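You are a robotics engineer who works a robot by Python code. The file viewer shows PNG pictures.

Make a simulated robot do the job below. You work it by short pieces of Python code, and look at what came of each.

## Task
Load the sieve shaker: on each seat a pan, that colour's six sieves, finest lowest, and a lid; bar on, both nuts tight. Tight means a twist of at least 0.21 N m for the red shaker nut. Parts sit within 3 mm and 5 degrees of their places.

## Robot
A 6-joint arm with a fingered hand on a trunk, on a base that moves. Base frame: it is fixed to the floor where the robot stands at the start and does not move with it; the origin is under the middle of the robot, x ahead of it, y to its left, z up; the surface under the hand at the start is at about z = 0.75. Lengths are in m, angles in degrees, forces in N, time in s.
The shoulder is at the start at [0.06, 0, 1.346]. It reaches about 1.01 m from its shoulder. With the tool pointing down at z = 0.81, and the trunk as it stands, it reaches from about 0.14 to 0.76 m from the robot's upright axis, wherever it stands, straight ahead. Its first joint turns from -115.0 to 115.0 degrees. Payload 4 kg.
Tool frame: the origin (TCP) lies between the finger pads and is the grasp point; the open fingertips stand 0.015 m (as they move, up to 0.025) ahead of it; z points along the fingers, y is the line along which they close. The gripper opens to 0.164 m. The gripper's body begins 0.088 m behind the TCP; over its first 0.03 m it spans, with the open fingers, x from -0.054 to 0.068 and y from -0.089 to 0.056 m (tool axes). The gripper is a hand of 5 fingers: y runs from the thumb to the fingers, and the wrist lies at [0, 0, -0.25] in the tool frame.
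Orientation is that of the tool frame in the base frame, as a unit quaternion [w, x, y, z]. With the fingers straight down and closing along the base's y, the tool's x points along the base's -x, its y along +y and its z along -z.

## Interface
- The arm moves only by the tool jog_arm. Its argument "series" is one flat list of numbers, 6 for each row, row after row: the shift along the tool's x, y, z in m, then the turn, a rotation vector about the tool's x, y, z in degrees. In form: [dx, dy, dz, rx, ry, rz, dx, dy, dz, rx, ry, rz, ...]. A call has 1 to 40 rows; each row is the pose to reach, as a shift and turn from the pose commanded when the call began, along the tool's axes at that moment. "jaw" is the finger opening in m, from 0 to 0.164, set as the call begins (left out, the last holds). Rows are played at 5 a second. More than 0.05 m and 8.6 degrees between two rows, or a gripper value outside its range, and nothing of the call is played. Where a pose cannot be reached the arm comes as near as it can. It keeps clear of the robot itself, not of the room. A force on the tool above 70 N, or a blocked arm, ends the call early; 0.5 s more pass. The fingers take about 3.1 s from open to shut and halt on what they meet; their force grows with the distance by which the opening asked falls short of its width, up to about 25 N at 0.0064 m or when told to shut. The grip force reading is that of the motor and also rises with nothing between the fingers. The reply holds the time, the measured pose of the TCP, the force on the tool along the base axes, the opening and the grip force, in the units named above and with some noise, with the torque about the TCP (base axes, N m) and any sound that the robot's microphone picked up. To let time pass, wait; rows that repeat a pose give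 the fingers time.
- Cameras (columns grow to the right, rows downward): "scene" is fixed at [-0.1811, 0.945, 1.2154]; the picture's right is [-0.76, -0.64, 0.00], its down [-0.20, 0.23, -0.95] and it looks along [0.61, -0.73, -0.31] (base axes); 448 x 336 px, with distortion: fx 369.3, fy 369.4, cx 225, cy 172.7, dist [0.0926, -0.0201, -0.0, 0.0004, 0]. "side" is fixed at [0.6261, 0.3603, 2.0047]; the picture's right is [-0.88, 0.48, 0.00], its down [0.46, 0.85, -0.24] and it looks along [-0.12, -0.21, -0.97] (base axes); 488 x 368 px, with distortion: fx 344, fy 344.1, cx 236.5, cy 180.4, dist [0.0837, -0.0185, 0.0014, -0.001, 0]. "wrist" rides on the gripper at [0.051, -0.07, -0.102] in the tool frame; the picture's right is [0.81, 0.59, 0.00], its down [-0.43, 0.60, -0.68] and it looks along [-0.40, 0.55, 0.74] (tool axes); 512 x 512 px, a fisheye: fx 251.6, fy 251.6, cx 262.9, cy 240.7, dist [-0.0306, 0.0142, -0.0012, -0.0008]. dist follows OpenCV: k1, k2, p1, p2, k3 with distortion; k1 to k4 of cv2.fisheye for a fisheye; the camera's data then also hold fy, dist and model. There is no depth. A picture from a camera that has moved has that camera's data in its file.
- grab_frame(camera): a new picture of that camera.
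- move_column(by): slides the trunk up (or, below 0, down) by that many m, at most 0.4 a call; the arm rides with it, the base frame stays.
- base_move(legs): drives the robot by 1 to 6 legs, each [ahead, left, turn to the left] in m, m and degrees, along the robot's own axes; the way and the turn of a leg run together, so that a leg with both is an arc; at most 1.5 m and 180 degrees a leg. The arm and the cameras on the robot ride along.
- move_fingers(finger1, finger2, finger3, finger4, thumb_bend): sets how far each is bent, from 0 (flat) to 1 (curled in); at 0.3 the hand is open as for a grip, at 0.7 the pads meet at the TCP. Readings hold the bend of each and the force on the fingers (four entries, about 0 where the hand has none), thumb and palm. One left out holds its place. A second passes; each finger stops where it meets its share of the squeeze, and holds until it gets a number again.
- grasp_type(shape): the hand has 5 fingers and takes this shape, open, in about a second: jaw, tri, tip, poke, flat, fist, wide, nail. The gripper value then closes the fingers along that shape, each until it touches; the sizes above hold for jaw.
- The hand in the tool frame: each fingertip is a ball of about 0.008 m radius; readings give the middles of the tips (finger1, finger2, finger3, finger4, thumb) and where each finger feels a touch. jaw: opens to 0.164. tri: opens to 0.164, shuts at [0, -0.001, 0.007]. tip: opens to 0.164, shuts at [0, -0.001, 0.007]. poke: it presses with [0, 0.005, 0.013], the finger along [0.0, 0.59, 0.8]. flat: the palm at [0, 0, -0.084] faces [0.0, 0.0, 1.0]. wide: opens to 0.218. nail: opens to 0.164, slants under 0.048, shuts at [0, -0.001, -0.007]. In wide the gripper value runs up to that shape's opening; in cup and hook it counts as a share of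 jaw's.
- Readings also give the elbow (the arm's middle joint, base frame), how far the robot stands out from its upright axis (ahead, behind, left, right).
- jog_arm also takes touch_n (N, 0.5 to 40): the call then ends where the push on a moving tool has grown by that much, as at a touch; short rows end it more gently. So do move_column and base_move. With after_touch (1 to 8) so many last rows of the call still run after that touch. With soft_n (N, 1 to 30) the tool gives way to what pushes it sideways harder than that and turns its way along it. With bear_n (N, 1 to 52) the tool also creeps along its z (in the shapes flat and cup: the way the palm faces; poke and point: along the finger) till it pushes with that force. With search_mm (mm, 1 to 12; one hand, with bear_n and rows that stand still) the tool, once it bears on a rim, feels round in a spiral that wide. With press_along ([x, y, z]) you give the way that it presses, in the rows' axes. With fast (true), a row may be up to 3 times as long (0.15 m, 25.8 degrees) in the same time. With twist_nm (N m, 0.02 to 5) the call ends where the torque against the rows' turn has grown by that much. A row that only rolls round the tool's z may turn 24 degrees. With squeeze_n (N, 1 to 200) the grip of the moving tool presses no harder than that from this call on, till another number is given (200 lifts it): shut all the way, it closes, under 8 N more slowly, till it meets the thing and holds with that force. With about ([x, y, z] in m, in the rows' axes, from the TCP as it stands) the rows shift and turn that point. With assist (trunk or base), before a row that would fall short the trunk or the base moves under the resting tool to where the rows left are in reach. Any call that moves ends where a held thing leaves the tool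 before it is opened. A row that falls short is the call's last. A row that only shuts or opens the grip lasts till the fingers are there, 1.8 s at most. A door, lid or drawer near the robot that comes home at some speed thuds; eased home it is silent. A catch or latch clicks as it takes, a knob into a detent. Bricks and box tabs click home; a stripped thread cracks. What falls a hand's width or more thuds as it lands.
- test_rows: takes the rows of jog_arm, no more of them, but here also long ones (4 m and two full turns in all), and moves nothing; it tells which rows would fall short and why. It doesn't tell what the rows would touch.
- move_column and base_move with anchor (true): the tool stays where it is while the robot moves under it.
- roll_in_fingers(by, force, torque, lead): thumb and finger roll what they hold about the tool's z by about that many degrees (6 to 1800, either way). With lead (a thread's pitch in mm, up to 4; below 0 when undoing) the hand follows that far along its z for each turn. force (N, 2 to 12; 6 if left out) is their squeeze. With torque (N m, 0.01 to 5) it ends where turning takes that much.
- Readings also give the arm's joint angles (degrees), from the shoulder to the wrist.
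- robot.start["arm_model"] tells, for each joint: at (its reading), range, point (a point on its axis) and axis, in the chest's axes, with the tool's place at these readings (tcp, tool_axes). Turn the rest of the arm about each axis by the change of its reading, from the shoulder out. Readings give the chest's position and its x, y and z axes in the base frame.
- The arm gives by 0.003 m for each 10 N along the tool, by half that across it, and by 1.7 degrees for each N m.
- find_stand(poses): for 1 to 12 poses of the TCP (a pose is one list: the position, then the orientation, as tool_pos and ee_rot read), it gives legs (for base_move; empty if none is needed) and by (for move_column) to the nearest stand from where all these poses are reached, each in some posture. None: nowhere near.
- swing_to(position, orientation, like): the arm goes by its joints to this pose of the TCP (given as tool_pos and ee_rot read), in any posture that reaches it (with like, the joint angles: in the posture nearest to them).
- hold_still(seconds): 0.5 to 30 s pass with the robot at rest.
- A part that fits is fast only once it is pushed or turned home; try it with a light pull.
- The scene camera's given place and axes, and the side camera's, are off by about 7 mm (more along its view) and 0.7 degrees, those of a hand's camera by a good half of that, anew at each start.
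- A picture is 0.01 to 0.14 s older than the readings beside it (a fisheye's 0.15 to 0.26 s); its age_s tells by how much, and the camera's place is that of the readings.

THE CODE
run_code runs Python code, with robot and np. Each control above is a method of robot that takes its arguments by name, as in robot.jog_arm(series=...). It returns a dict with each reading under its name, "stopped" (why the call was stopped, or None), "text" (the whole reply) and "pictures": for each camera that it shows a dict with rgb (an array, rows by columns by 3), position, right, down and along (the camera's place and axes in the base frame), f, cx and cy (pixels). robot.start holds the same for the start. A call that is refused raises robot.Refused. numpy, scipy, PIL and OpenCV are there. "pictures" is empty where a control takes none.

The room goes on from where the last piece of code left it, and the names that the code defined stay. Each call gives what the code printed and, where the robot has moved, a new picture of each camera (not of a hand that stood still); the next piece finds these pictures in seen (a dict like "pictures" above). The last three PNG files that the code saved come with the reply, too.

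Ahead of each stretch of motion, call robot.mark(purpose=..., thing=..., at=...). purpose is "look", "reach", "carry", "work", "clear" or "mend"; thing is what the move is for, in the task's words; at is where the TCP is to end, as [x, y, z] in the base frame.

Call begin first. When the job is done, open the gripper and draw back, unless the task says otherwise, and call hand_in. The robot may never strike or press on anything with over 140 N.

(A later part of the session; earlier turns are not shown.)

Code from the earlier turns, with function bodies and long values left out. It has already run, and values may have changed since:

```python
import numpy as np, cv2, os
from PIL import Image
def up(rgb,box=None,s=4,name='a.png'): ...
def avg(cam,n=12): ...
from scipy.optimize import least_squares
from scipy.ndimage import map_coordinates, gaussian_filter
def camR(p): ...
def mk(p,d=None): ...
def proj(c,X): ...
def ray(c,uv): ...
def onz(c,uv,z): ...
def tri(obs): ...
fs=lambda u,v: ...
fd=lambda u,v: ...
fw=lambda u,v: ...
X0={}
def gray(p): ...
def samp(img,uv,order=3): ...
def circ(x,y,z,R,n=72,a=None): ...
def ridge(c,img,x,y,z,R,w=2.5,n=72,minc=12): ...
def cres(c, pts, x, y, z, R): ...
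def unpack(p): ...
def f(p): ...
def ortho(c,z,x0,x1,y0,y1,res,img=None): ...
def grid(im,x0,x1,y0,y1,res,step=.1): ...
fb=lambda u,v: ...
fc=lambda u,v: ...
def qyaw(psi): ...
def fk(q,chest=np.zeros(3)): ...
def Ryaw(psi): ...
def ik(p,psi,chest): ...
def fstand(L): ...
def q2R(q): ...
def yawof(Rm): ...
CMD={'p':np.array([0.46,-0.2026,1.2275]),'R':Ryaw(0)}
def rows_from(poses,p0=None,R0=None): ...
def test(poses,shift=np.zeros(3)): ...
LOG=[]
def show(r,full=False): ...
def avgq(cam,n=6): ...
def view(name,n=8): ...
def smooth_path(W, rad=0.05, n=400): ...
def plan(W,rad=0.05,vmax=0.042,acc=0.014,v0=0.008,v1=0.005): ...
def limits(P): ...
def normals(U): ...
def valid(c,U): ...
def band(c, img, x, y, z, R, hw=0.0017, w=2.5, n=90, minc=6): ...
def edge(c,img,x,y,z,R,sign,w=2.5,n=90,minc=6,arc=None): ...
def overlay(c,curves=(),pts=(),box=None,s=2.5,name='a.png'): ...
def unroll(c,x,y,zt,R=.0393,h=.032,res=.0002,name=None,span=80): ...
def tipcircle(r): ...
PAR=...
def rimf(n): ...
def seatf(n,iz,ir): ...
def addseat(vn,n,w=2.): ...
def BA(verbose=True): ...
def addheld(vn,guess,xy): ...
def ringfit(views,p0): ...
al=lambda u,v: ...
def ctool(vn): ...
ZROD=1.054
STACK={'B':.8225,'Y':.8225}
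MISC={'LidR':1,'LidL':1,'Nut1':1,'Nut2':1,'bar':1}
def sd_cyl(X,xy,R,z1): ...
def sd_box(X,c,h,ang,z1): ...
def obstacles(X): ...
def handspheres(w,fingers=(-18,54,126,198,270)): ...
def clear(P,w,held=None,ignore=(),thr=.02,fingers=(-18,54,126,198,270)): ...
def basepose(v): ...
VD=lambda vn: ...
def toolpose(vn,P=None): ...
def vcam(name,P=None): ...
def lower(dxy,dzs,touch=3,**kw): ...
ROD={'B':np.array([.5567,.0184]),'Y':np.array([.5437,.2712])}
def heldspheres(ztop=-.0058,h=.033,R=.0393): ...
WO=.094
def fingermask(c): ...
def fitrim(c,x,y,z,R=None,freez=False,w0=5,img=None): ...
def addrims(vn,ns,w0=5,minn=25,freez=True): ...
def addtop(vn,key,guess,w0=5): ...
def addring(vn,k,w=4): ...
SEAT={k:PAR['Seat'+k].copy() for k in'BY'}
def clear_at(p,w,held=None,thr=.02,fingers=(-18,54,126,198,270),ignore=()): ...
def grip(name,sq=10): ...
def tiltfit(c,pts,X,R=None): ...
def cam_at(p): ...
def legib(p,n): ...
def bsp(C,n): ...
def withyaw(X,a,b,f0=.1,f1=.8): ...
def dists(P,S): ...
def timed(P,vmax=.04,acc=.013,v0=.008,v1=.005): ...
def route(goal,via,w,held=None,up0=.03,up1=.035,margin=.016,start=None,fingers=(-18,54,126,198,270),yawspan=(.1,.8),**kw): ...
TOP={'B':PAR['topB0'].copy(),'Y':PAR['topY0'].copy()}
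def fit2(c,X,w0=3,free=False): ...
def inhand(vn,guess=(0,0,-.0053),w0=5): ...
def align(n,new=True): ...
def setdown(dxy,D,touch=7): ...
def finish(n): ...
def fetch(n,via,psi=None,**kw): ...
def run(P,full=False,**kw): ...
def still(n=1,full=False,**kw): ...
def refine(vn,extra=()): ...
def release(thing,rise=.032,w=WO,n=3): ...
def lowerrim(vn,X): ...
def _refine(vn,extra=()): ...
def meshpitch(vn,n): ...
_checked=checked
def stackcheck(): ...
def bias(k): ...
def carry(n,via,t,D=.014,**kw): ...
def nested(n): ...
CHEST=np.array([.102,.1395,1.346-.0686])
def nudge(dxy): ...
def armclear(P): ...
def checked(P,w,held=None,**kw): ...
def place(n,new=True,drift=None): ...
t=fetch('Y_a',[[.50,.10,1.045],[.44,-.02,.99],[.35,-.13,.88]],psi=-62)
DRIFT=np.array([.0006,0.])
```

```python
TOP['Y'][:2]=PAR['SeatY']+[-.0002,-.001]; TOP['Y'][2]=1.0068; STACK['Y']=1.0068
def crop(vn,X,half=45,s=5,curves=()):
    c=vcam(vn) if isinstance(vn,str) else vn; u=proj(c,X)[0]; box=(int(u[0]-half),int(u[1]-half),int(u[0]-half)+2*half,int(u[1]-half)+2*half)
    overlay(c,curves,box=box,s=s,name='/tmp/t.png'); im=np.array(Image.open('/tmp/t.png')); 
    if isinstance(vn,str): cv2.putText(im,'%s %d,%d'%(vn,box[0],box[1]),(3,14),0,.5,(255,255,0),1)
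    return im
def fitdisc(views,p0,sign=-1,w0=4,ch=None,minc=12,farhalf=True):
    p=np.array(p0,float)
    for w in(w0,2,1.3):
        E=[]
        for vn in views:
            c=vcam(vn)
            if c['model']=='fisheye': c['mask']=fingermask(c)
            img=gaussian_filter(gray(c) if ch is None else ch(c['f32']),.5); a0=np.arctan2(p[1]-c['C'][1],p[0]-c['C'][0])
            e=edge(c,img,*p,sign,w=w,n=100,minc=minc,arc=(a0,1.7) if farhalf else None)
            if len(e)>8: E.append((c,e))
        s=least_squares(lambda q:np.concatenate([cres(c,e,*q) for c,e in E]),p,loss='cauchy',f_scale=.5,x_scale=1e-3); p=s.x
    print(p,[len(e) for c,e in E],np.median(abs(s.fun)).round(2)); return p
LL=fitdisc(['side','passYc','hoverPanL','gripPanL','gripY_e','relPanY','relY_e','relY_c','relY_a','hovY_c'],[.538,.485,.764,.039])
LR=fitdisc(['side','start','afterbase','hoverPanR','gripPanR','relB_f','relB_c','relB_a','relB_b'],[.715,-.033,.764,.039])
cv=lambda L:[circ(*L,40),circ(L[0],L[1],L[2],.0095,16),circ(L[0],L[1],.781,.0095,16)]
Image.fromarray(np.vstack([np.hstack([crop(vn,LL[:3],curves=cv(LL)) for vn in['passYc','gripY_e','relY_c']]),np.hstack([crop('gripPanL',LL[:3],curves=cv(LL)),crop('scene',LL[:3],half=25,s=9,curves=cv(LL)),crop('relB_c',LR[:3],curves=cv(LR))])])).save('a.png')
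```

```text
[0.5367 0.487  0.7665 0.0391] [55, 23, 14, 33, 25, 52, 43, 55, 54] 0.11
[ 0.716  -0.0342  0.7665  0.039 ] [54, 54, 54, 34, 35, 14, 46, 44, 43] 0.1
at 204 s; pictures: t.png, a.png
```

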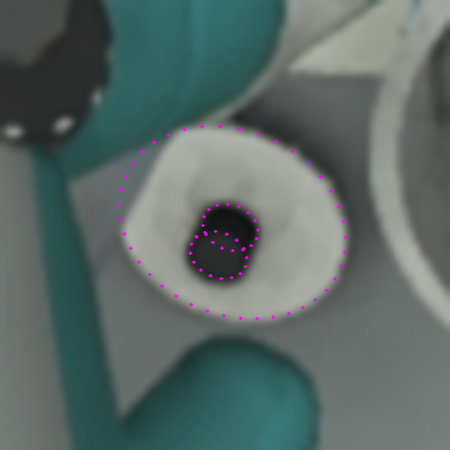

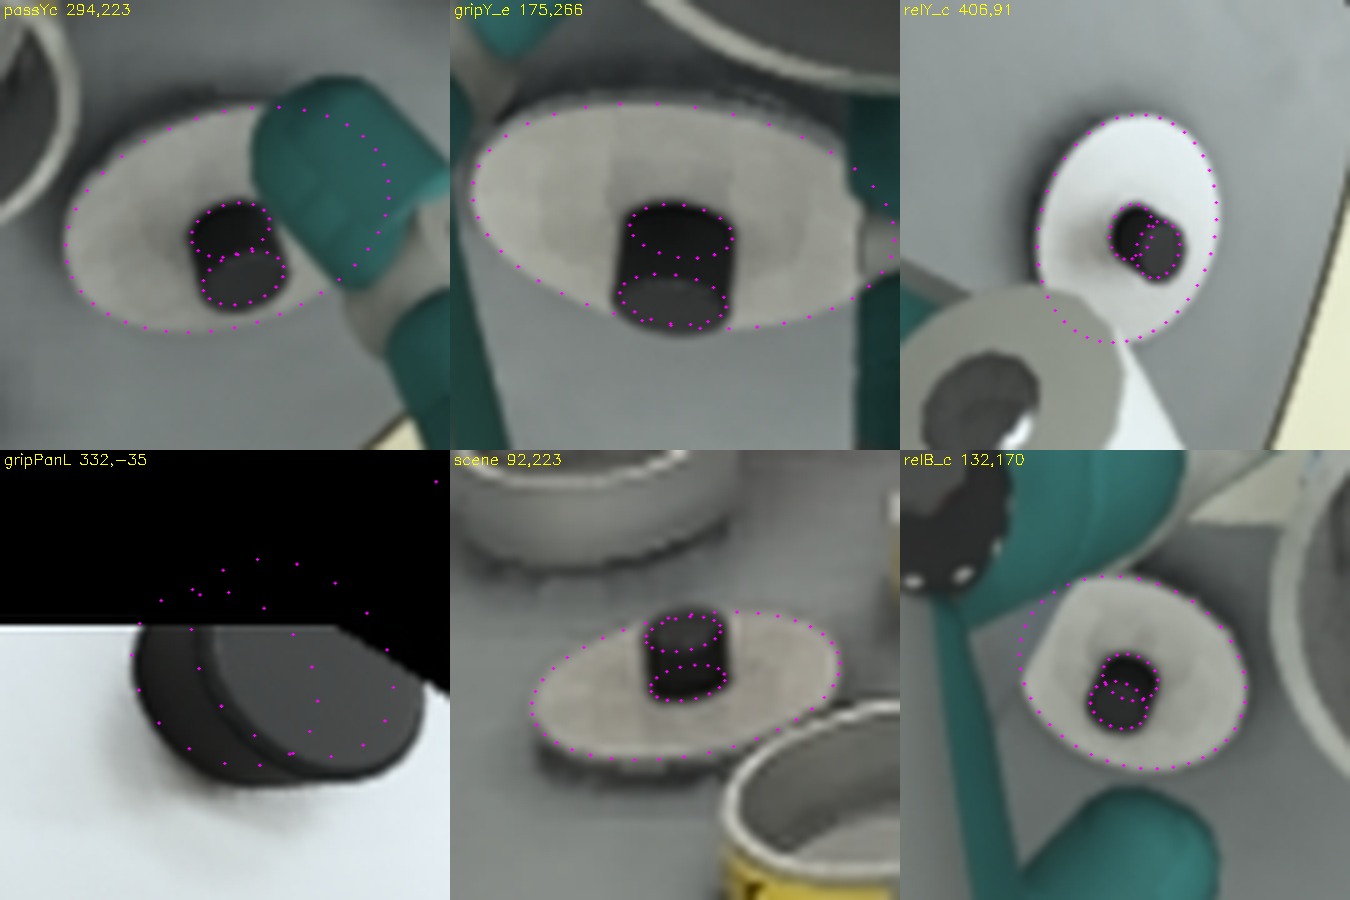

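```python
X0['LidL'][:2]=LL[:2]; X0['LidR'][:2]=LR[:2]; ROD={'B':np.array([.5567,.0184]),'Y':np.array([.5437,.2712])}
_obst=obstacles
KNOB={}
def obstacles(X):
    o=_obst(X)
    for n in('LidR','LidL'):
        if n in MISC: o[n]=np.minimum(sd_cyl(X,X0[n][:2],.0392,.7665),sd_cyl(X,X0[n][:2],.0102,.7828))
    for k,z in KNOB.items(): o['knob'+k]=sd_cyl(X,SEAT[k],.0105,z)
    return o
WL=.042
P=route([*LL[:2],.7835,-55],[[.545,.25,1.1],[.54,.39,1.05],[.537,.47,.9]],.06,up0=.02,up1=.03); checked(P,WL,ok=('hand:LidL',)); print(clear(P[:5],WO,thr=.016)); print(P)
robot.mark(purpose='reach',thing='lid',at=[*map(float,LL[:2]),0.7835])
r=run(P,jaw=WL); assert r['stopped'] is None
r=still(jaw=0.0,squeeze_n=8,full=True); print(tipcircle(r))
v=view('gripLidL',8); up(v['cam']['rgb'],(130,80,400,350),4,'a.png')
```

```text
route 0.54 m [[0.527, 0.218, 1.103], [0.485, 0.42, 1.06], [0.513, 0.347, 0.923]]
rows 17 J4 96..132 J6 20..40 J7 -26..8 err 0.0002 {'hand:rodY': (15.3, 4.8), 'hand:stackY': (9.4, 0.0), 'hand:table': (10.5, 17.0), 'hand:LidL': (1.0, 17.0)}
forearm 0.096
{'hand:rodY': (7.8, 2.2), 'hand:stackY': (14.0, 0.0)}
[[  0.5468   0.1992   1.0463 -55.    ]
 [  0.5409   0.2049   1.0696 -55.    ]
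 [  0.5323   0.2206   1.0837 -55.    ]
 [  0.5222   0.2515   1.0881 -55.    ]
 [  0.5129   0.2894   1.0841 -55.    ]
 [  0.505    0.3266   1.0743 -55.    ]
 [  0.4988   0.3602   1.0575 -55.    ]
 [  0.4965   0.3785   1.0363 -55.    ]
 [  0.4984   0.3833   1.0057 -55.    ]
 [  0.5045   0.3799   0.9672 -55.    ]
 [  0.5122   0.3822   0.9301 -55.    ]
 [  0.5194   0.399    0.8972 -55.    ]
 [  0.5257   0.425    0.8685 -55.    ]
 [  0.5311   0.4538   0.8424 -55.    ]
 [  0.5352   0.4782   0.8165 -55.    ]
 [  0.5366   0.4866   0.7947 -55.    ]
 [  0.5367   0.487    0.7835 -55.    ]]
t 208.3 stop None p [0.535, 0.4858, 0.7815] yaw -54.77 tilt [0.11 0.2 ] F [-0.4, 0.3, 0.7] M [-0.01, -0.01, 0.0] w 0.0423 g 0.1
   off aim mm [-1.7 -1.2 -2. ]
t 209.8 stop None p [0.5347, 0.4857, 0.7816] yaw -54.77 tilt [0.11 0.2 ] F [0.4, -0.1, -1.0] M [-0.01, 0.0, 0.02] w 0.0153 g 7.7
clock: 209.8
tool_pos: [0.5347, 0.4857, 0.7816]
ee_rot: [-0.002, 0.46, 0.888, 0.0]
contact_force: [0.4, -0.1, -1.0]
mean force: [0.21, 0.17, 0.22]
moment: [-0.01, 0.0, 0.02]
width: 0.0153
finger_force: 7.7
shape: jaw
bend: [0.65, 0.65, 0.65, 0.66, 0.66]
finger forces: [1.9, 2.6, 3.1, 1.8, 3.0, 0.1]
fingertips: [[0.016, -0.0051, 0.0069], [0.011, 0.0149, 0.0069], [-0.0111, 0.0138, 0.008], [-0.0163, -0.0051, 0.0074], [0.0002, -0.0162, 0.0075]]
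touch: [[0.0097, -0.0027, 0.0071], [0.0061, 0.0095, 0.0064], [-0.0061, 0.0092, 0.0079], [-0.0084, -0.0036, 0.007], [-0.0003, -0.0099, 0.0066]]
joint angles: [-42.6, 63.6, 0.0, 96.5, 0.8, 19.8, 6.7]
elbow: [0.4095, 0.3666, 1.4008]
joints allow a turn about the tool's z of: [160.0, -180.0]
trunk travel left (down, up): [-0.807, 0.183]
robot x, y, heading: [0.1011, 0.1382, 0.0]
stands out: [0.495, 0.342, 0.408, 0.308]
chest position: [0.1027, 0.1414, 1.2792]
chest axes: [[1.0, 0.0, -0.0014], [0.0, 1.0, -0.0024], [0.0014, 0.0024, 1.0]]
(array([0.0001, 0.0011, 0.0173]), array([-0.0002,  0.0003, -0.0003,  0.0002, -0.    ]))
at 210 s; pictures: scene, wrist, side, a.png
```

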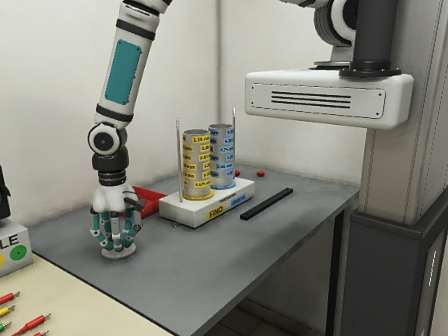

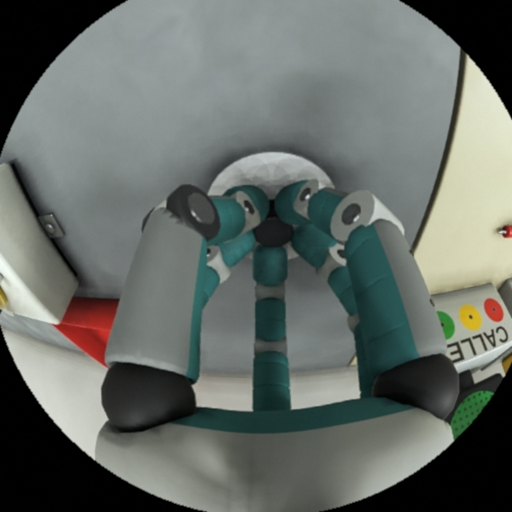

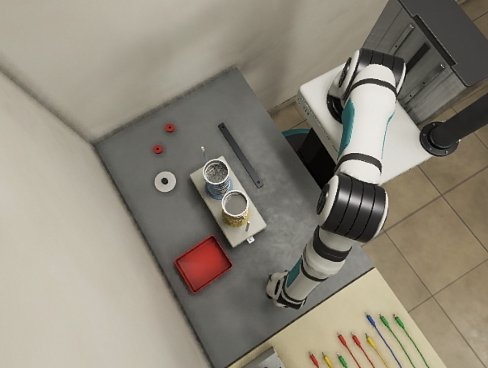

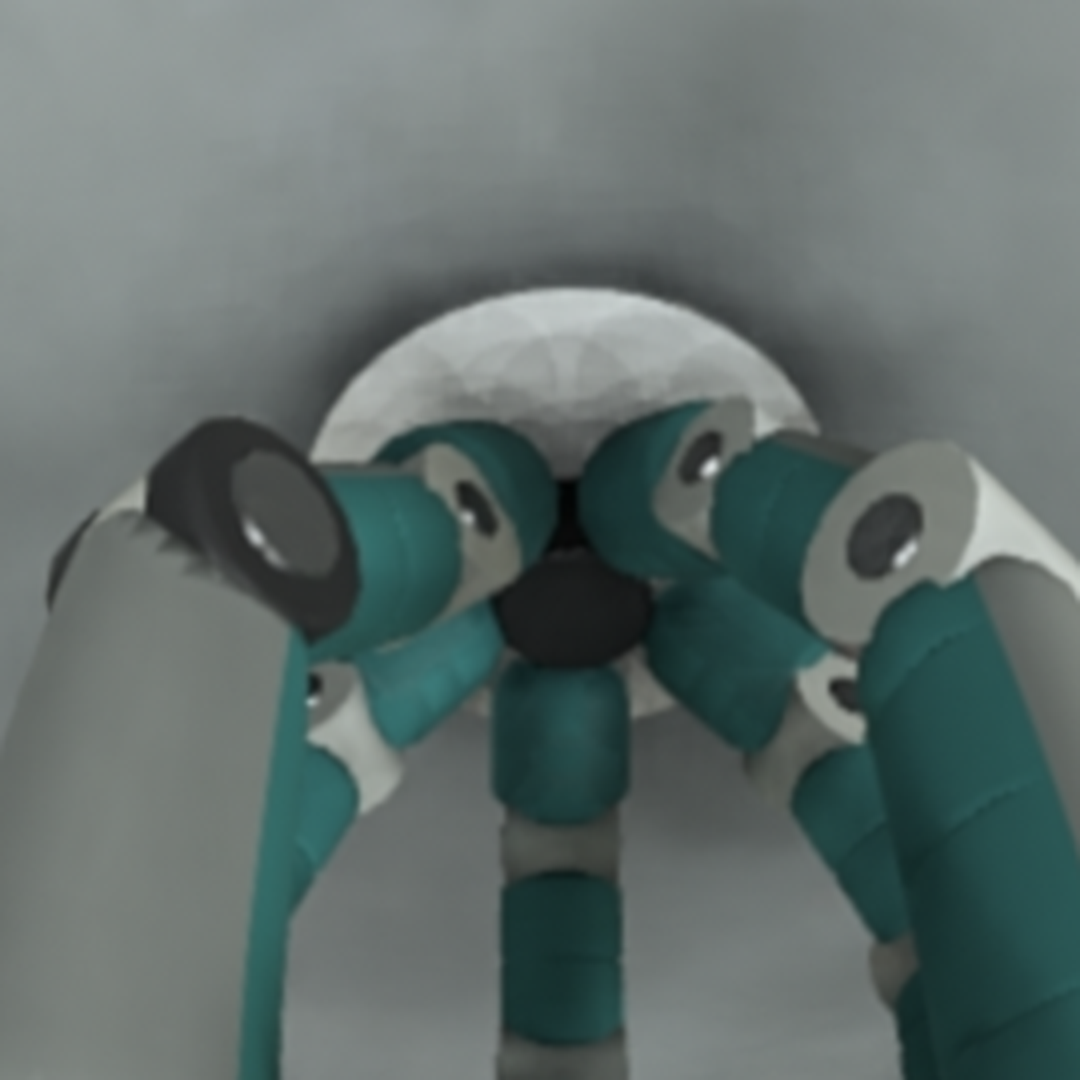

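```python
def route(goal,via,w,held=None,up0=.03,up1=.035,margin=.016,start=None,fingers=(-18,54,126,198,270),yawspan=(.1,.8),smooth=.012,**kw):
    S0=np.array([*CMD['p'],yawof(CMD['R'])]) if start is None else np.array(start,float); G=np.array(goal,float); via=np.array(via,float)
    H=handspheres(w,fingers); sets=[H]+([held[::2]] if held is not None else [])
    def path(v,n):
        C=[S0[:3]]+([S0[:3]+[0,0,up0*.5],S0[:3]+[0,0,up0*1.3]] if up0>0 else [])+list(v.reshape(-1,3))+[G[:3]+[0,0,up1*1.3],G[:3]+[0,0,up1*.5],G[:3]]
        X=bsp(np.array(C),240); s=np.r_[0,np.cumsum(np.linalg.norm(np.diff(X,axis=0),axis=1))]; u=np.linspace(0,s[-1],n)
        return withyaw(np.array([np.interp(u,s,X[:,k]) for k in range(3)]).T,S0[3],G[3],*yawspan)
    ends=[dists(np.array([S0,G]),S)[1] for S in sets]
    def f(v):
        P,s=path(v-1,50); ds=s[1]; r=[np.array([np.sqrt(s[-1])])*.3,np.diff(P[:,:3],2,axis=0).ravel()/ds**1.5*smooth]
        for S,e in zip(sets,ends):
            need=np.minimum(margin,np.minimum(e[:,:1]+.12*s[None]-.001,e[:,1:]+.12*(s[-1]-s[None])-.001))
            r.append(np.maximum(need-dists(P,S)[1],0).ravel()*20)
        d=np.linalg.norm(P[:,:3]+[0,0,.25]-CHEST-[.0588,0,0],axis=1); r.append(np.maximum(.308-d,0)*20); r.append(np.maximum(d-max(.75,d[0],d[-1]),0)*20)
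        return np.concatenate(r)
    from scipy.optimize import minimize
    s=least_squares(f,via.ravel()+1,x_scale=.02,diff_step=3e-4,max_nfev=40)
    s=minimize(lambda v:(f(v)**2).sum()*100,s.x,method='L-BFGS-B',options=dict(maxiter=25,eps=2e-4))
    P,sl=path(s.x-1,300); print('route %.2f m'%sl[-1],(s.x-1).reshape(-1,3).round(3).tolist()); return timed(P,**kw)
def lidinhand(vn,t0,sz=.001):
    c=vcam(vn); c['mask']=fingermask(c); p,Rm=toolpose(vn); X=p+Rm@t0; X1=X.copy(); img=gaussian_filter(gray(c),.5); a0=np.arctan2(c['C'][1]-X[1],c['C'][0]-X[0])
    for w in(4,2,1.3):
        e=edge(c,img,*X,.0391,-1,w=w,n=180,arc=(a0,1.05),minc=10)
        s=least_squares(lambda q:np.r_[cres(c,e,*q,.0391)/.4,(q-X1)/[.002,.002,sz]],X,loss='cauchy',x_scale=1e-3); X=s.x
    t=Rm.T@(X-p); print('   lid in hand mm',(t*1e3).round(1),len(e),round(np.median(abs(s.fun))*.4,2),X); return X,t,e
refine('gripLidL'); p,Rm=toolpose('gripLidL')
X,t,e=lidinhand('gripLidL',np.array([.0006,.001,p[2]-.7665]))
def lidspheres(t):
    return np.array([[t[0]+.037*np.cos(a),t[1]+.037*np.sin(a),z,.002] for a in np.arange(0,6.28,.1) for z in(t[2]+.002,t[2]+.005,t[2]+.0075)])
MISC.pop('LidL')
LIDH=.0025; D=.016; k='Y'; g=np.r_[TOP[k][:2]+bias(k)-DRIFT,TOP[k][2]+LIDH+D]-Ryaw(-55)@t
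hs=lidspheres(t); P=route([*g,-55],[[.535,.44,.92],[.535,.36,1.1],[.545,.24,1.12]],.02,hs,up1=.025); checked(P,.02,hs); print(P)
```

```text
view gripLidL [] [] [0. 0. 0.] [0. 0. 0.]
   lid in hand mm [ 0.8  1.4 15.1] 60 0.09 [0.535  0.4872 0.7667]
route 0.53 m [[0.535, 0.443, 0.921], [0.538, 0.355, 1.094], [0.545, 0.238, 1.118]]
rows 16 J4 97..131 J6 21..44 J7 -26..8 err 0.0002 {'hand:table': (8.8, 0.0), 'held:rodY': (14.1, 13.5), 'held:stackY': (9.0, 16.0), 'held:table': (0.2, 0.0)}
forearm 0.139
[[  0.5344   0.4855   0.7959 -55.    ]
 [  0.5345   0.4813   0.822  -55.    ]
 [  0.5348   0.4691   0.8574 -55.    ]
 [  0.5351   0.4536   0.8934 -55.    ]
 [  0.5355   0.4372   0.9289 -55.    ]
 [  0.536    0.42     0.964  -55.    ]
 [  0.5366   0.4015   0.9986 -55.    ]
 [  0.5374   0.3809   1.0318 -55.    ]
 [  0.5384   0.3567   1.0625 -55.    ]
 [  0.54     0.3268   1.0876 -55.    ]
 [  0.542    0.2912   1.1034 -55.    ]
 [  0.5442   0.2531   1.1067 -55.    ]
 [  0.5456   0.2239   1.0965 -55.    ]
 [  0.5463   0.2051   1.0742 -55.    ]
 [  0.5464   0.1994   1.0515 -55.    ]
 [  0.5464   0.1992   1.0404 -55.    ]]
at 210 s; pictures: scene, wrist, side
```

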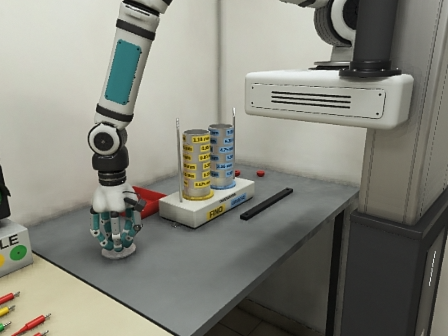

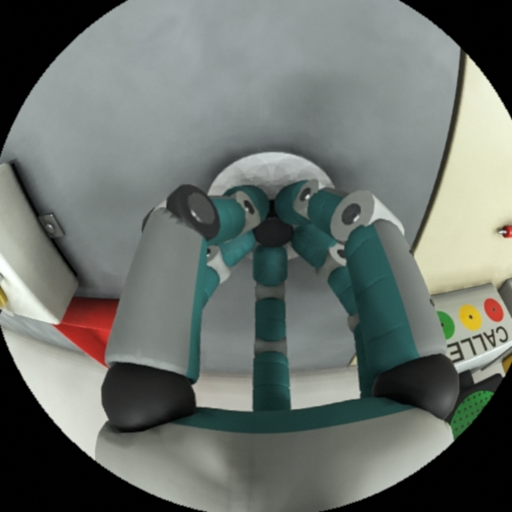

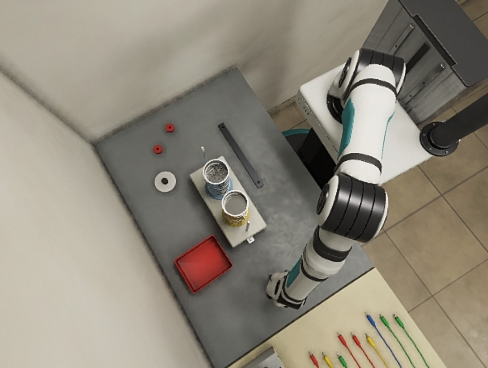

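```python
robot.mark(purpose='carry',thing='lid onto the yellow stack',at=[float(g[0]),float(g[1]),float(g[2]-D)])
r=run(P); assert r['stopped'] is None; print(r['finger forces'],tipcircle(r)[0])
def lidalign(n,k,t):
    vn='hov'+n; ko='B' if k=='Y' else 'Y'; view(vn,8); refine(vn,[('top'+ko,TOP[ko])] if ko not in KNOB else [])
    X,t,e=lidinhand(vn,t,sz=.0006); xy,e2=lowerrim(vn,TOP[k]); d1=xy-X[:2]; d2=TOP[k][:2]-X[:2]; D=X[2]-TOP[k][2]-LIDH
    print('   shift by rim',(d1*1e3).round(1),'by landmarks',(d2*1e3).round(1),'D %.1f'%(D*1e3))
    overlay(vcam(vn),[circ(*TOP[k],.0391,60),circ(*X,.0391,60)],[e,e2],box=(170,70,380,280),s=5,name='a.png'); return d1,d2,D,t
d1,d2,D,t=lidalign('LidL','Y',t)
```

```text
t 213.5 stop None p [0.5478, 0.1992, 1.0401] yaw -54.77 tilt [0.11 0.2 ] F [0.1, 0.7, 0.6] M [-0.04, -0.02, 0.01] w 0.0153 g 8.2
   off aim mm [ 1.4 -0.  -0.3]
[6.3, 8.0, 9.1, 6.0, 8.4, 0.0] [0.0003 0.0015 0.0161]
   view hovLidL ['topB'] [('B', 36), ('Y', 38)] [0.8 0.3 0.6] [ 0.07 -0.    0.  ]
   lid in hand mm [ 1.5  0.1 10.2] 37 0.17 [0.5472 0.2016 1.0308]
   lower rim vs known [-0.2 -0.1] 52 42 0.11
   shift by rim [ 0.1 -1.9] by landmarks [ 0.3 -1.8] D 21.5
at 214 s; pictures: scene, wrist, side, a.png
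```

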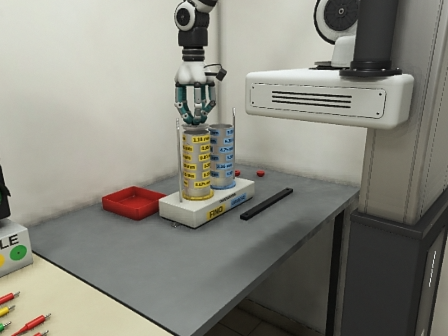

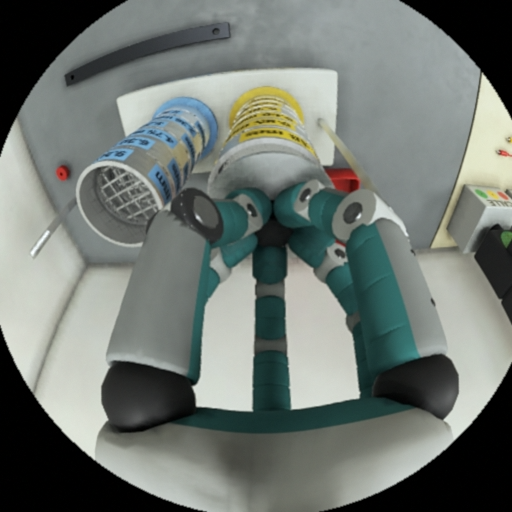

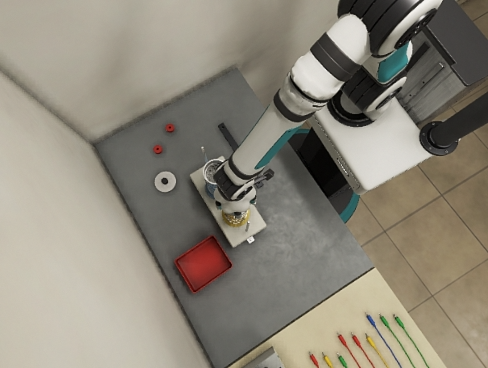

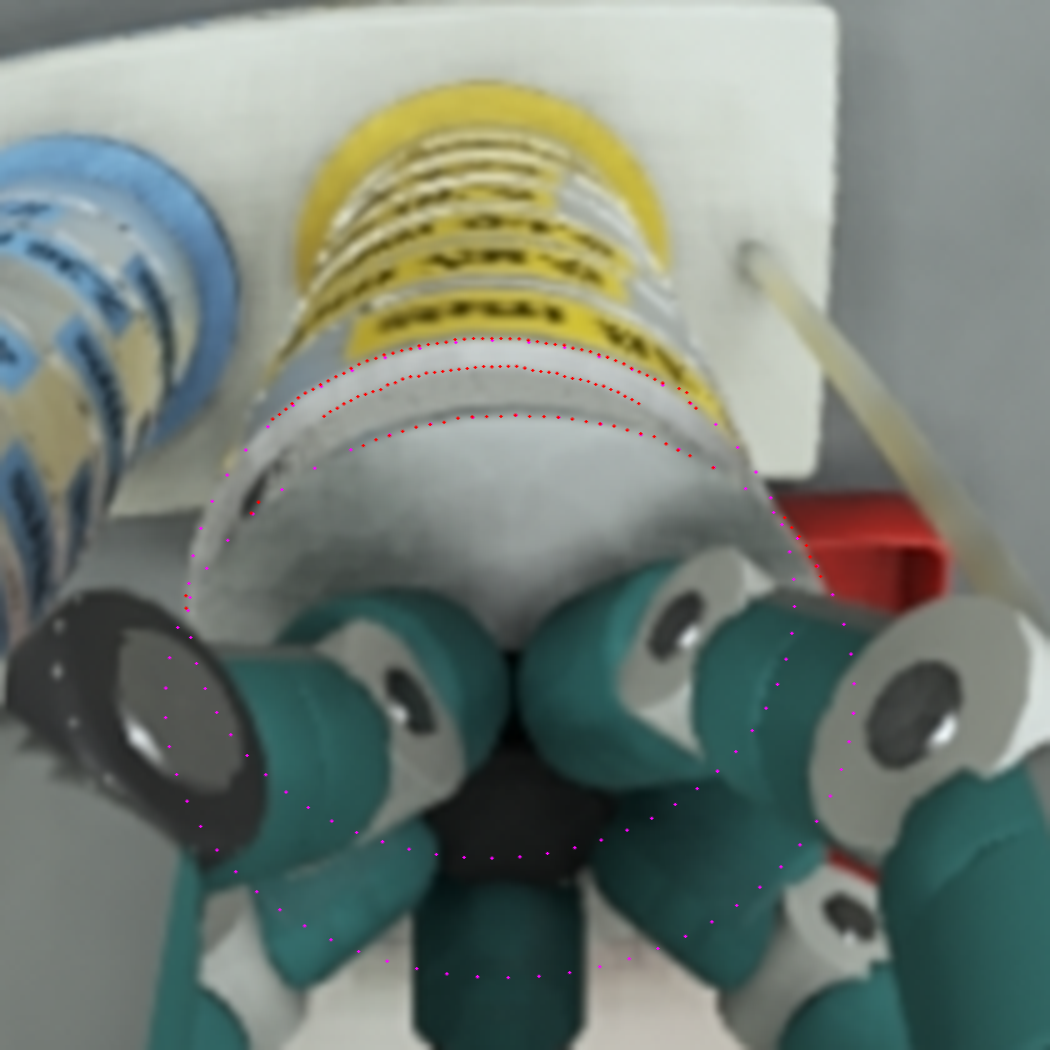

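```python
def lidinhand(vn,t0,sz=.0005):
    c=vcam(vn); c['mask']=fingermask(c); p,Rm=toolpose(vn); X=p+Rm@t0; X1=X.copy(); img=gaussian_filter(gray(c),.5); a0=np.arctan2(c['C'][1]-X[1],c['C'][0]-X[0])
    for w in(2.2,1.5,1.2):
        e=edge(c,img,*X,.0391,-1,w=w,n=180,arc=(a0,1.05),minc=7)
        def f(q):
            r=cres(c,e,*q,.0391)/.4; return np.r_[np.sign(r)*np.sqrt(np.log1p(r*r)),(q-X1)/[.001,.001,sz]]
        s=least_squares(f,X,x_scale=1e-3); X=s.x
    t=Rm.T@(X-p); print('   lid in hand mm',(t*1e3).round(1),len(e),round(np.median(abs(s.fun))*.4,2),X); return X,t,e
vn='hovLidL'
for sz in(.0002,.002): X,t,e=lidinhand(vn,np.array([.0009,.0015,.0151]),sz)
X,t,e=lidinhand(vn,np.array([.0009,.0015,.0151]),.0004)
print((TOP['Y'][:2]-X[:2])*1e3,X[2]-TOP['Y'][2]-LIDH)
overlay(vcam(vn),[circ(*X,.0391,60),circ(X[0],X[1],X[2]+.016,.0095,20)],[e],box=(190,120,360,260),s=7,name='a.png')
overlay(mk(VD(vn)['scene'],PAR['scene']),[circ(*X,.0391,40)],box=(170,95,240,150),s=16,name='b.png')
```

```text
lid in hand mm [ 0.7  1.9 15.1] 35 0.17 [0.5491 0.202  1.026 ]
   lid in hand mm [ 1.2  1.2 13. ] 38 0.16 [0.5483 0.202  1.028 ]
   lid in hand mm [ 0.8  1.9 14.9] 37 0.19 [0.549  0.2021 1.0262]
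[-1.4998 -2.2745] 0.016860214841234848
at 214 s; pictures: a.png, b.png
```

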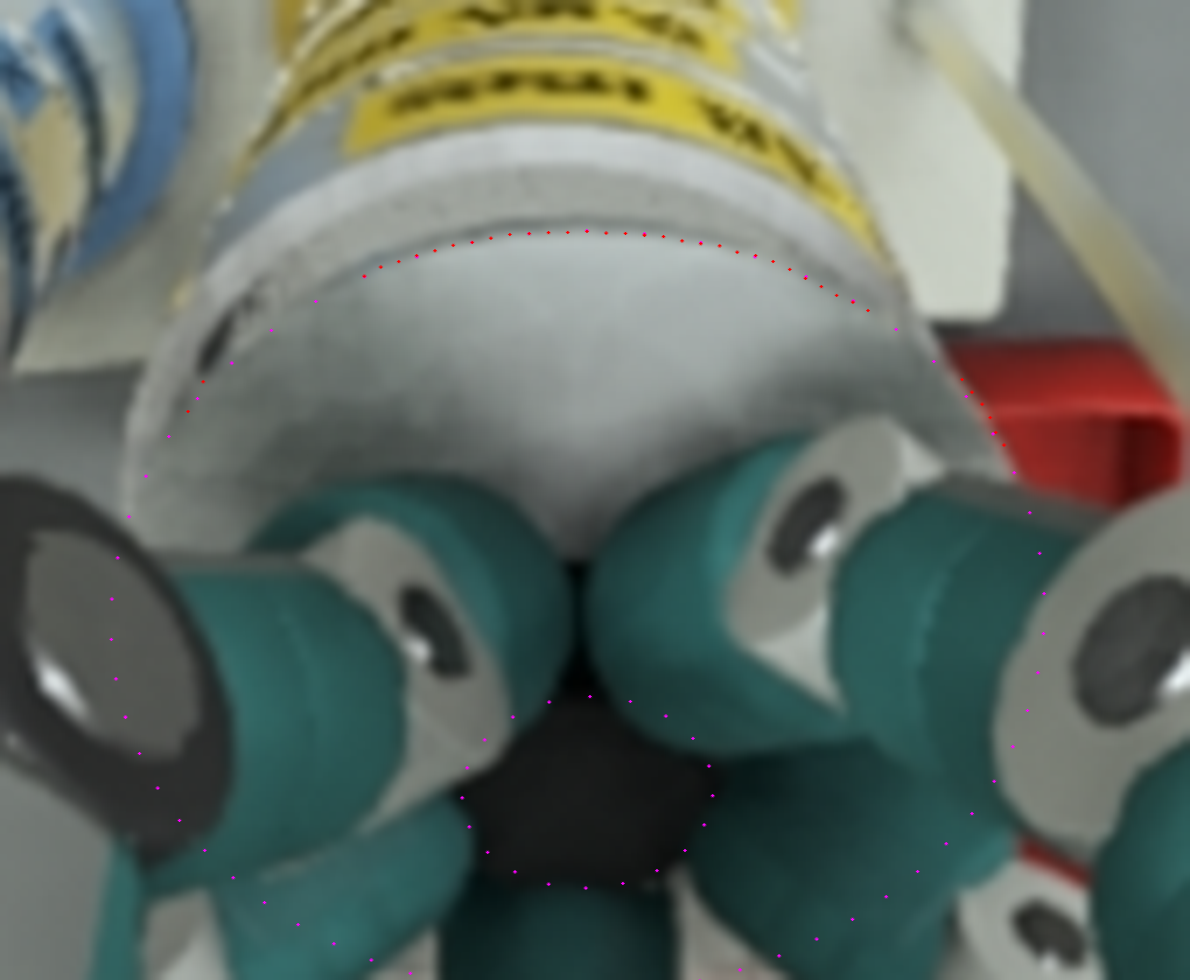

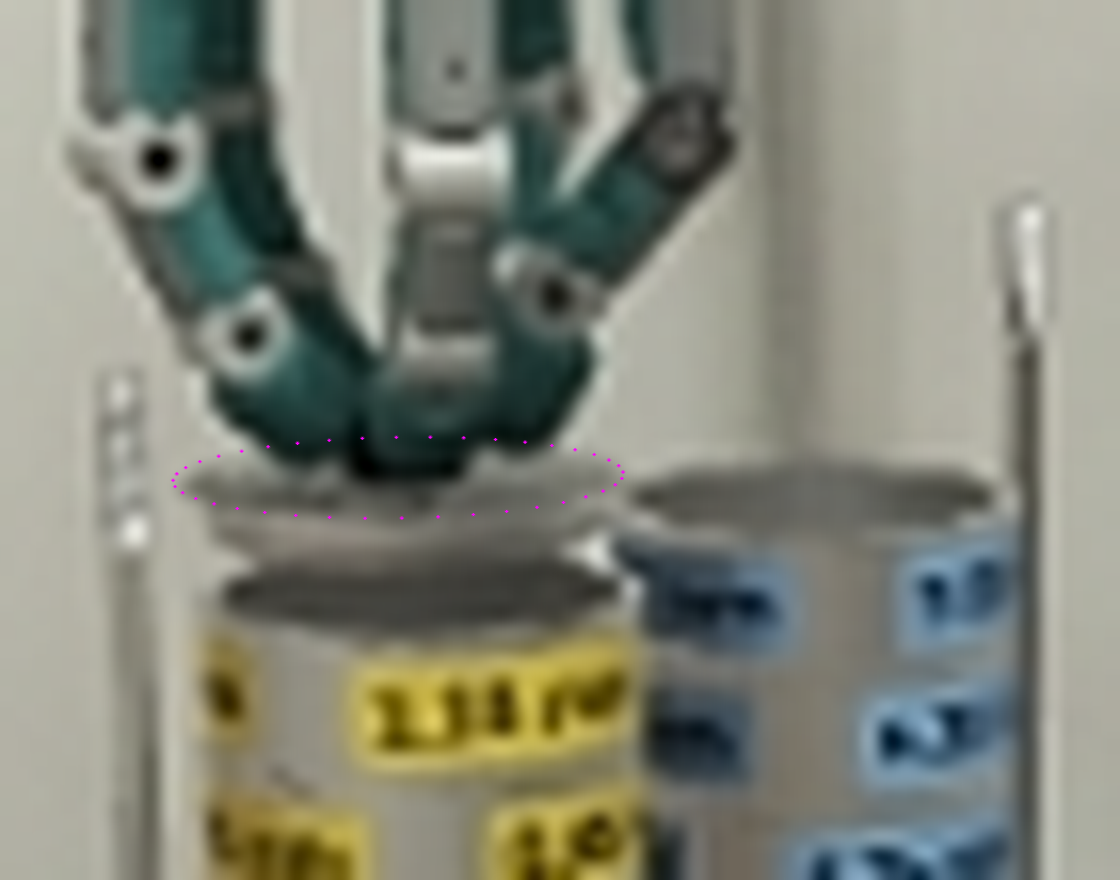

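```python
ok=setdown(np.array([-.0015,-.0016]),.0169,touch=9)
vn='setLidL'; view(vn,8); refine(vn,[('topB',TOP['B'])]); X,t2,e=lidinhand(vn,t,.0004)
print('vs rim',((X-TOP['Y'])*1e3).round(1),'vs seat',((X[:2]-PAR['SeatY'])*1e3).round(1))
overlay(vcam(vn),[circ(*X,.0391,60)],[e],box=(190,100,360,240),s=7,name='a.png')
overlay(mk(VD(vn)['scene'],PAR['scene']),[],box=(170,95,240,150),s=16,name='b.png')
```

```text
t 216.1 stop stopped in row 10: the force on the tool changed by as much as was asked; the commanded pose now lies on the row's line, as far along as the tool got p [0.5469, 0.1997, 1.022] yaw -54.77 tilt [0.11 0.2 ] F [-0.2, 0.0, 2.3] M [0.03, -0.02, 0.0] w 0.0153 g 7.8
   off aim mm [0.4 1.  4.9]
   went [ -1.1  -0.6 -19. ]
   expected 16.9 went 19.0 CHECK
   view setLidL ['topB'] [('B', 35), ('Y', 39)] [ 0.5 -0.   1.9] [-0.   -0.07 -0.03]
   lid in hand mm [ 1.   2.  14.7] 32 0.1 [0.5483 0.2016 1.0094]
vs rim [0.8 1.7 2.6] vs seat [0.6 0.7]
at 216 s; pictures: scene, wrist, side, a.png, b.png
```

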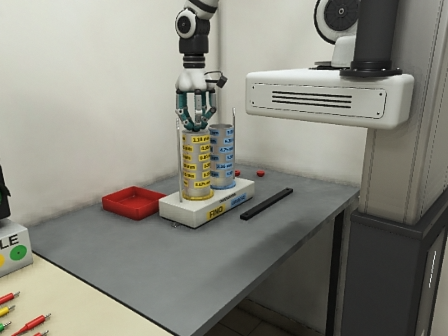

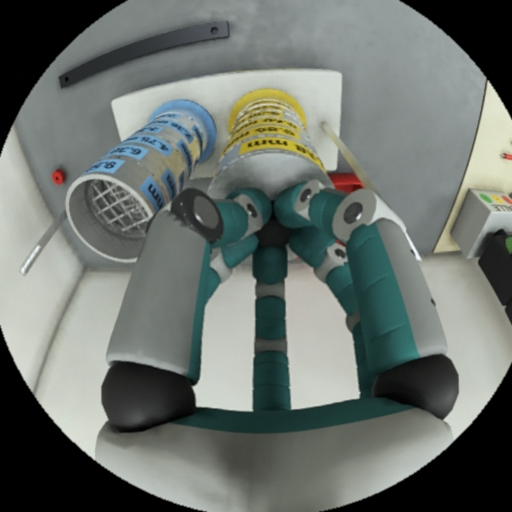

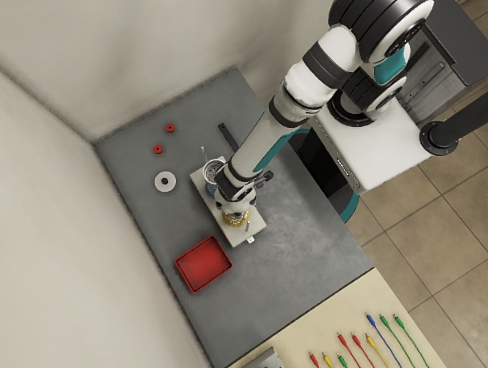

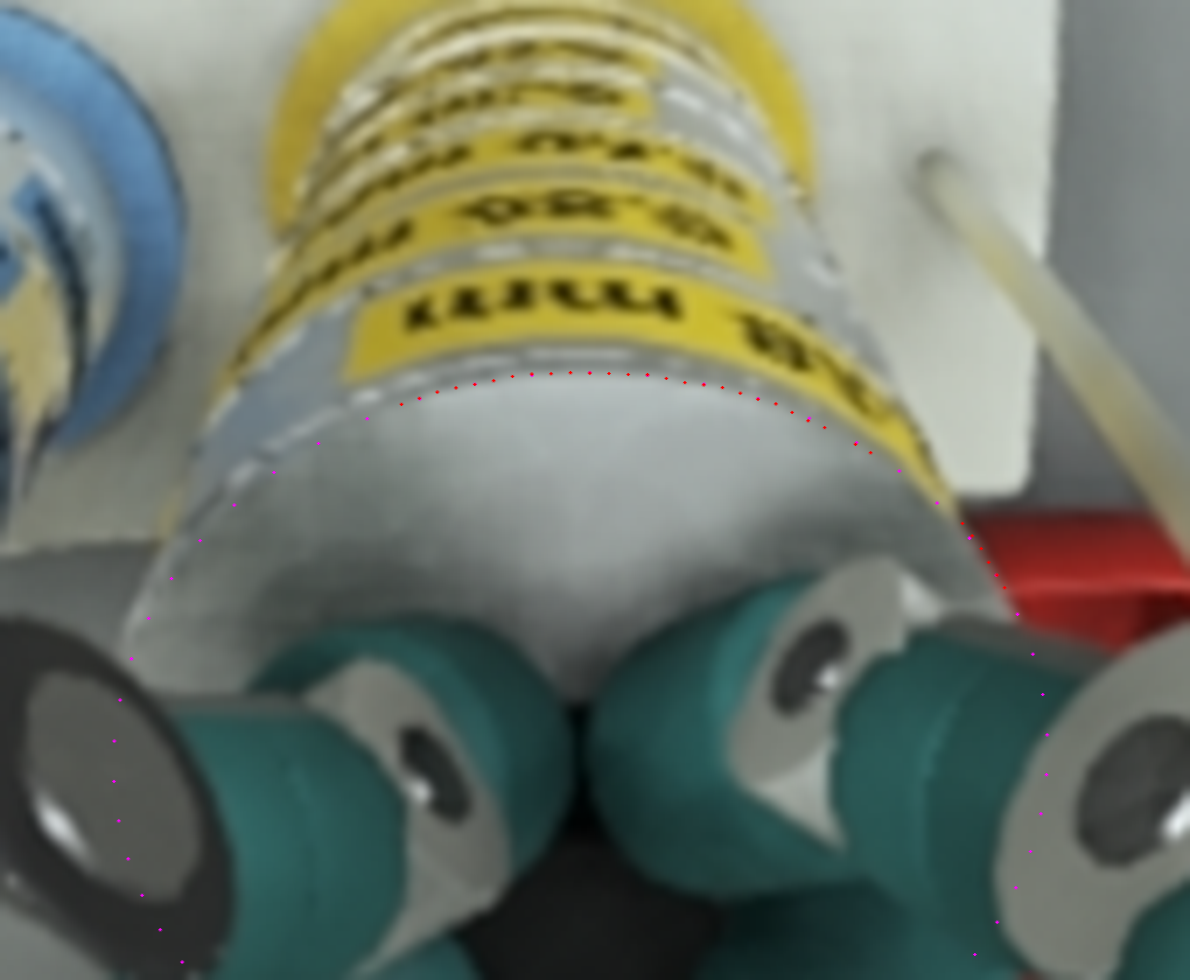

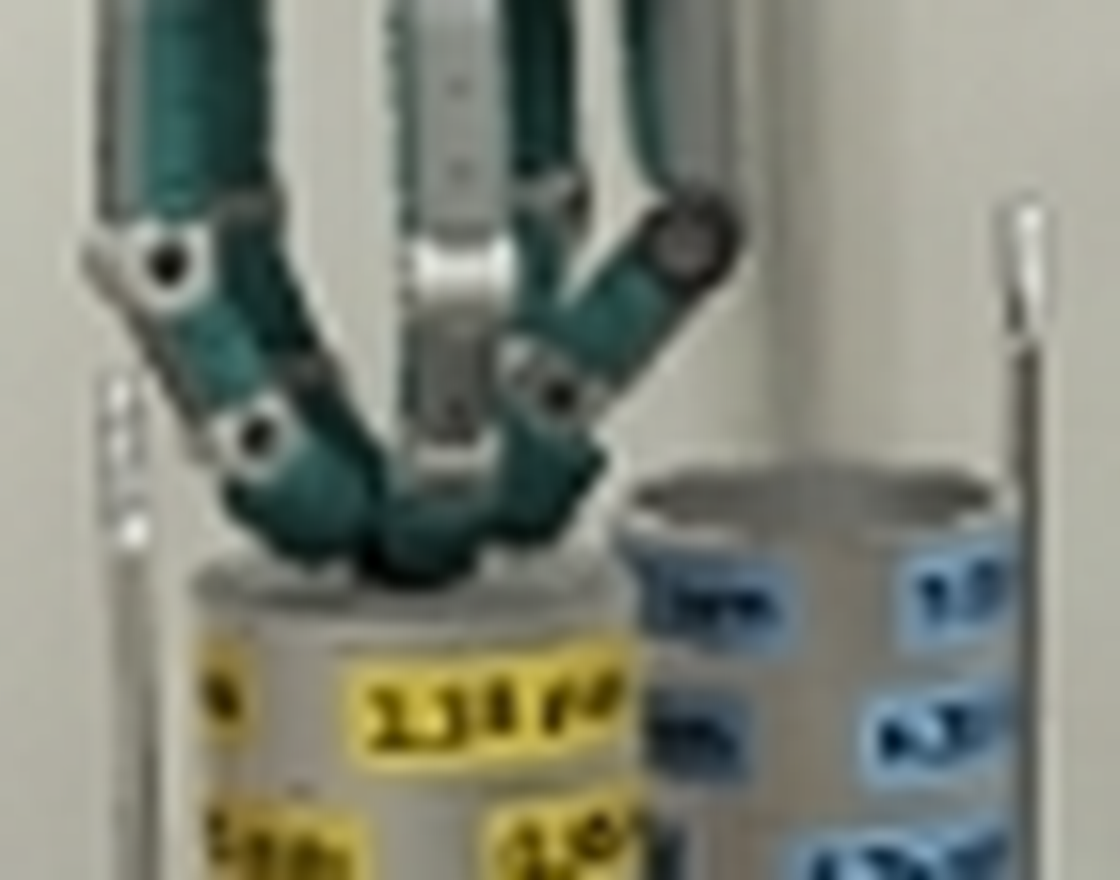

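```python
STACK['Y']=1.0095; KNOB['Y']=1.0258
release('lid on the yellow stack',rise=.03,w=WL)
vn='relLidL'; view(vn,8); refine(vn,[('topB',TOP['B'])]); up(VD(vn)['cam']['rgb'],(0,60,512,330),3,'a.png')
P=route([*LR[:2],.7835,-47],[[.62,.15,1.07],[.69,.05,.99],[.715,-.02,.88]],WL,up0=0); checked(P,WL,ok=('hand:LidR',)); print(P)
```

```text
t 219.0 stop None p [0.5464, 0.1981, 1.0514] yaw -54.77 tilt [0.11 0.2 ] F [0.7, -0.3, -0.5] M [-0.01, 0.0, 0.02] w 0.0421 g 0.0
   off aim mm [-0.9 -1.4 -2.8]
   view relLidL ['topB'] [('B', 37), ('Y', 38)] [-0.   0.1  1.4] [ 0.05 -0.05 -0.01]
route 0.44 m [[0.597, 0.161, 1.075], [0.686, 0.068, 0.98], [0.704, 0.001, 0.89]]
rows 14 J4 80..129 J6 30..38 J7 -60..-28 err 0.0001 {'hand:rodB': (15.6, 7.8), 'hand:stackB': (15.4, 4.4), 'hand:table': (10.5, 14.0), 'hand:LidR': (1.0, 14.0), 'hand:knobY': (15.3, 1.1)}
forearm 0.060
[[  0.5569   0.1912   1.0567 -55.    ]
 [  0.5758   0.1756   1.0587 -55.    ]
 [  0.6013   0.1525   1.0523 -54.7961]
 [  0.6255   0.1284   1.0368 -54.0297]
 [  0.6464   0.1053   1.0161 -52.8583]
 [  0.6645   0.0829   0.9923 -51.457 ]
 [  0.6799   0.0605   0.9665 -50.001 ]
 [  0.6917   0.0381   0.939  -48.6655]
 [  0.6999   0.0163   0.9096 -47.6257]
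 [  0.706   -0.0043   0.879  -47.0566]
 [  0.7119  -0.0224   0.8467 -47.    ]
 [  0.7154  -0.0325   0.8156 -47.    ]
 [  0.716   -0.0341   0.7939 -47.    ]
 [  0.716   -0.0342   0.7835 -47.    ]]
at 219 s; pictures: scene, wrist, side, a.png
```

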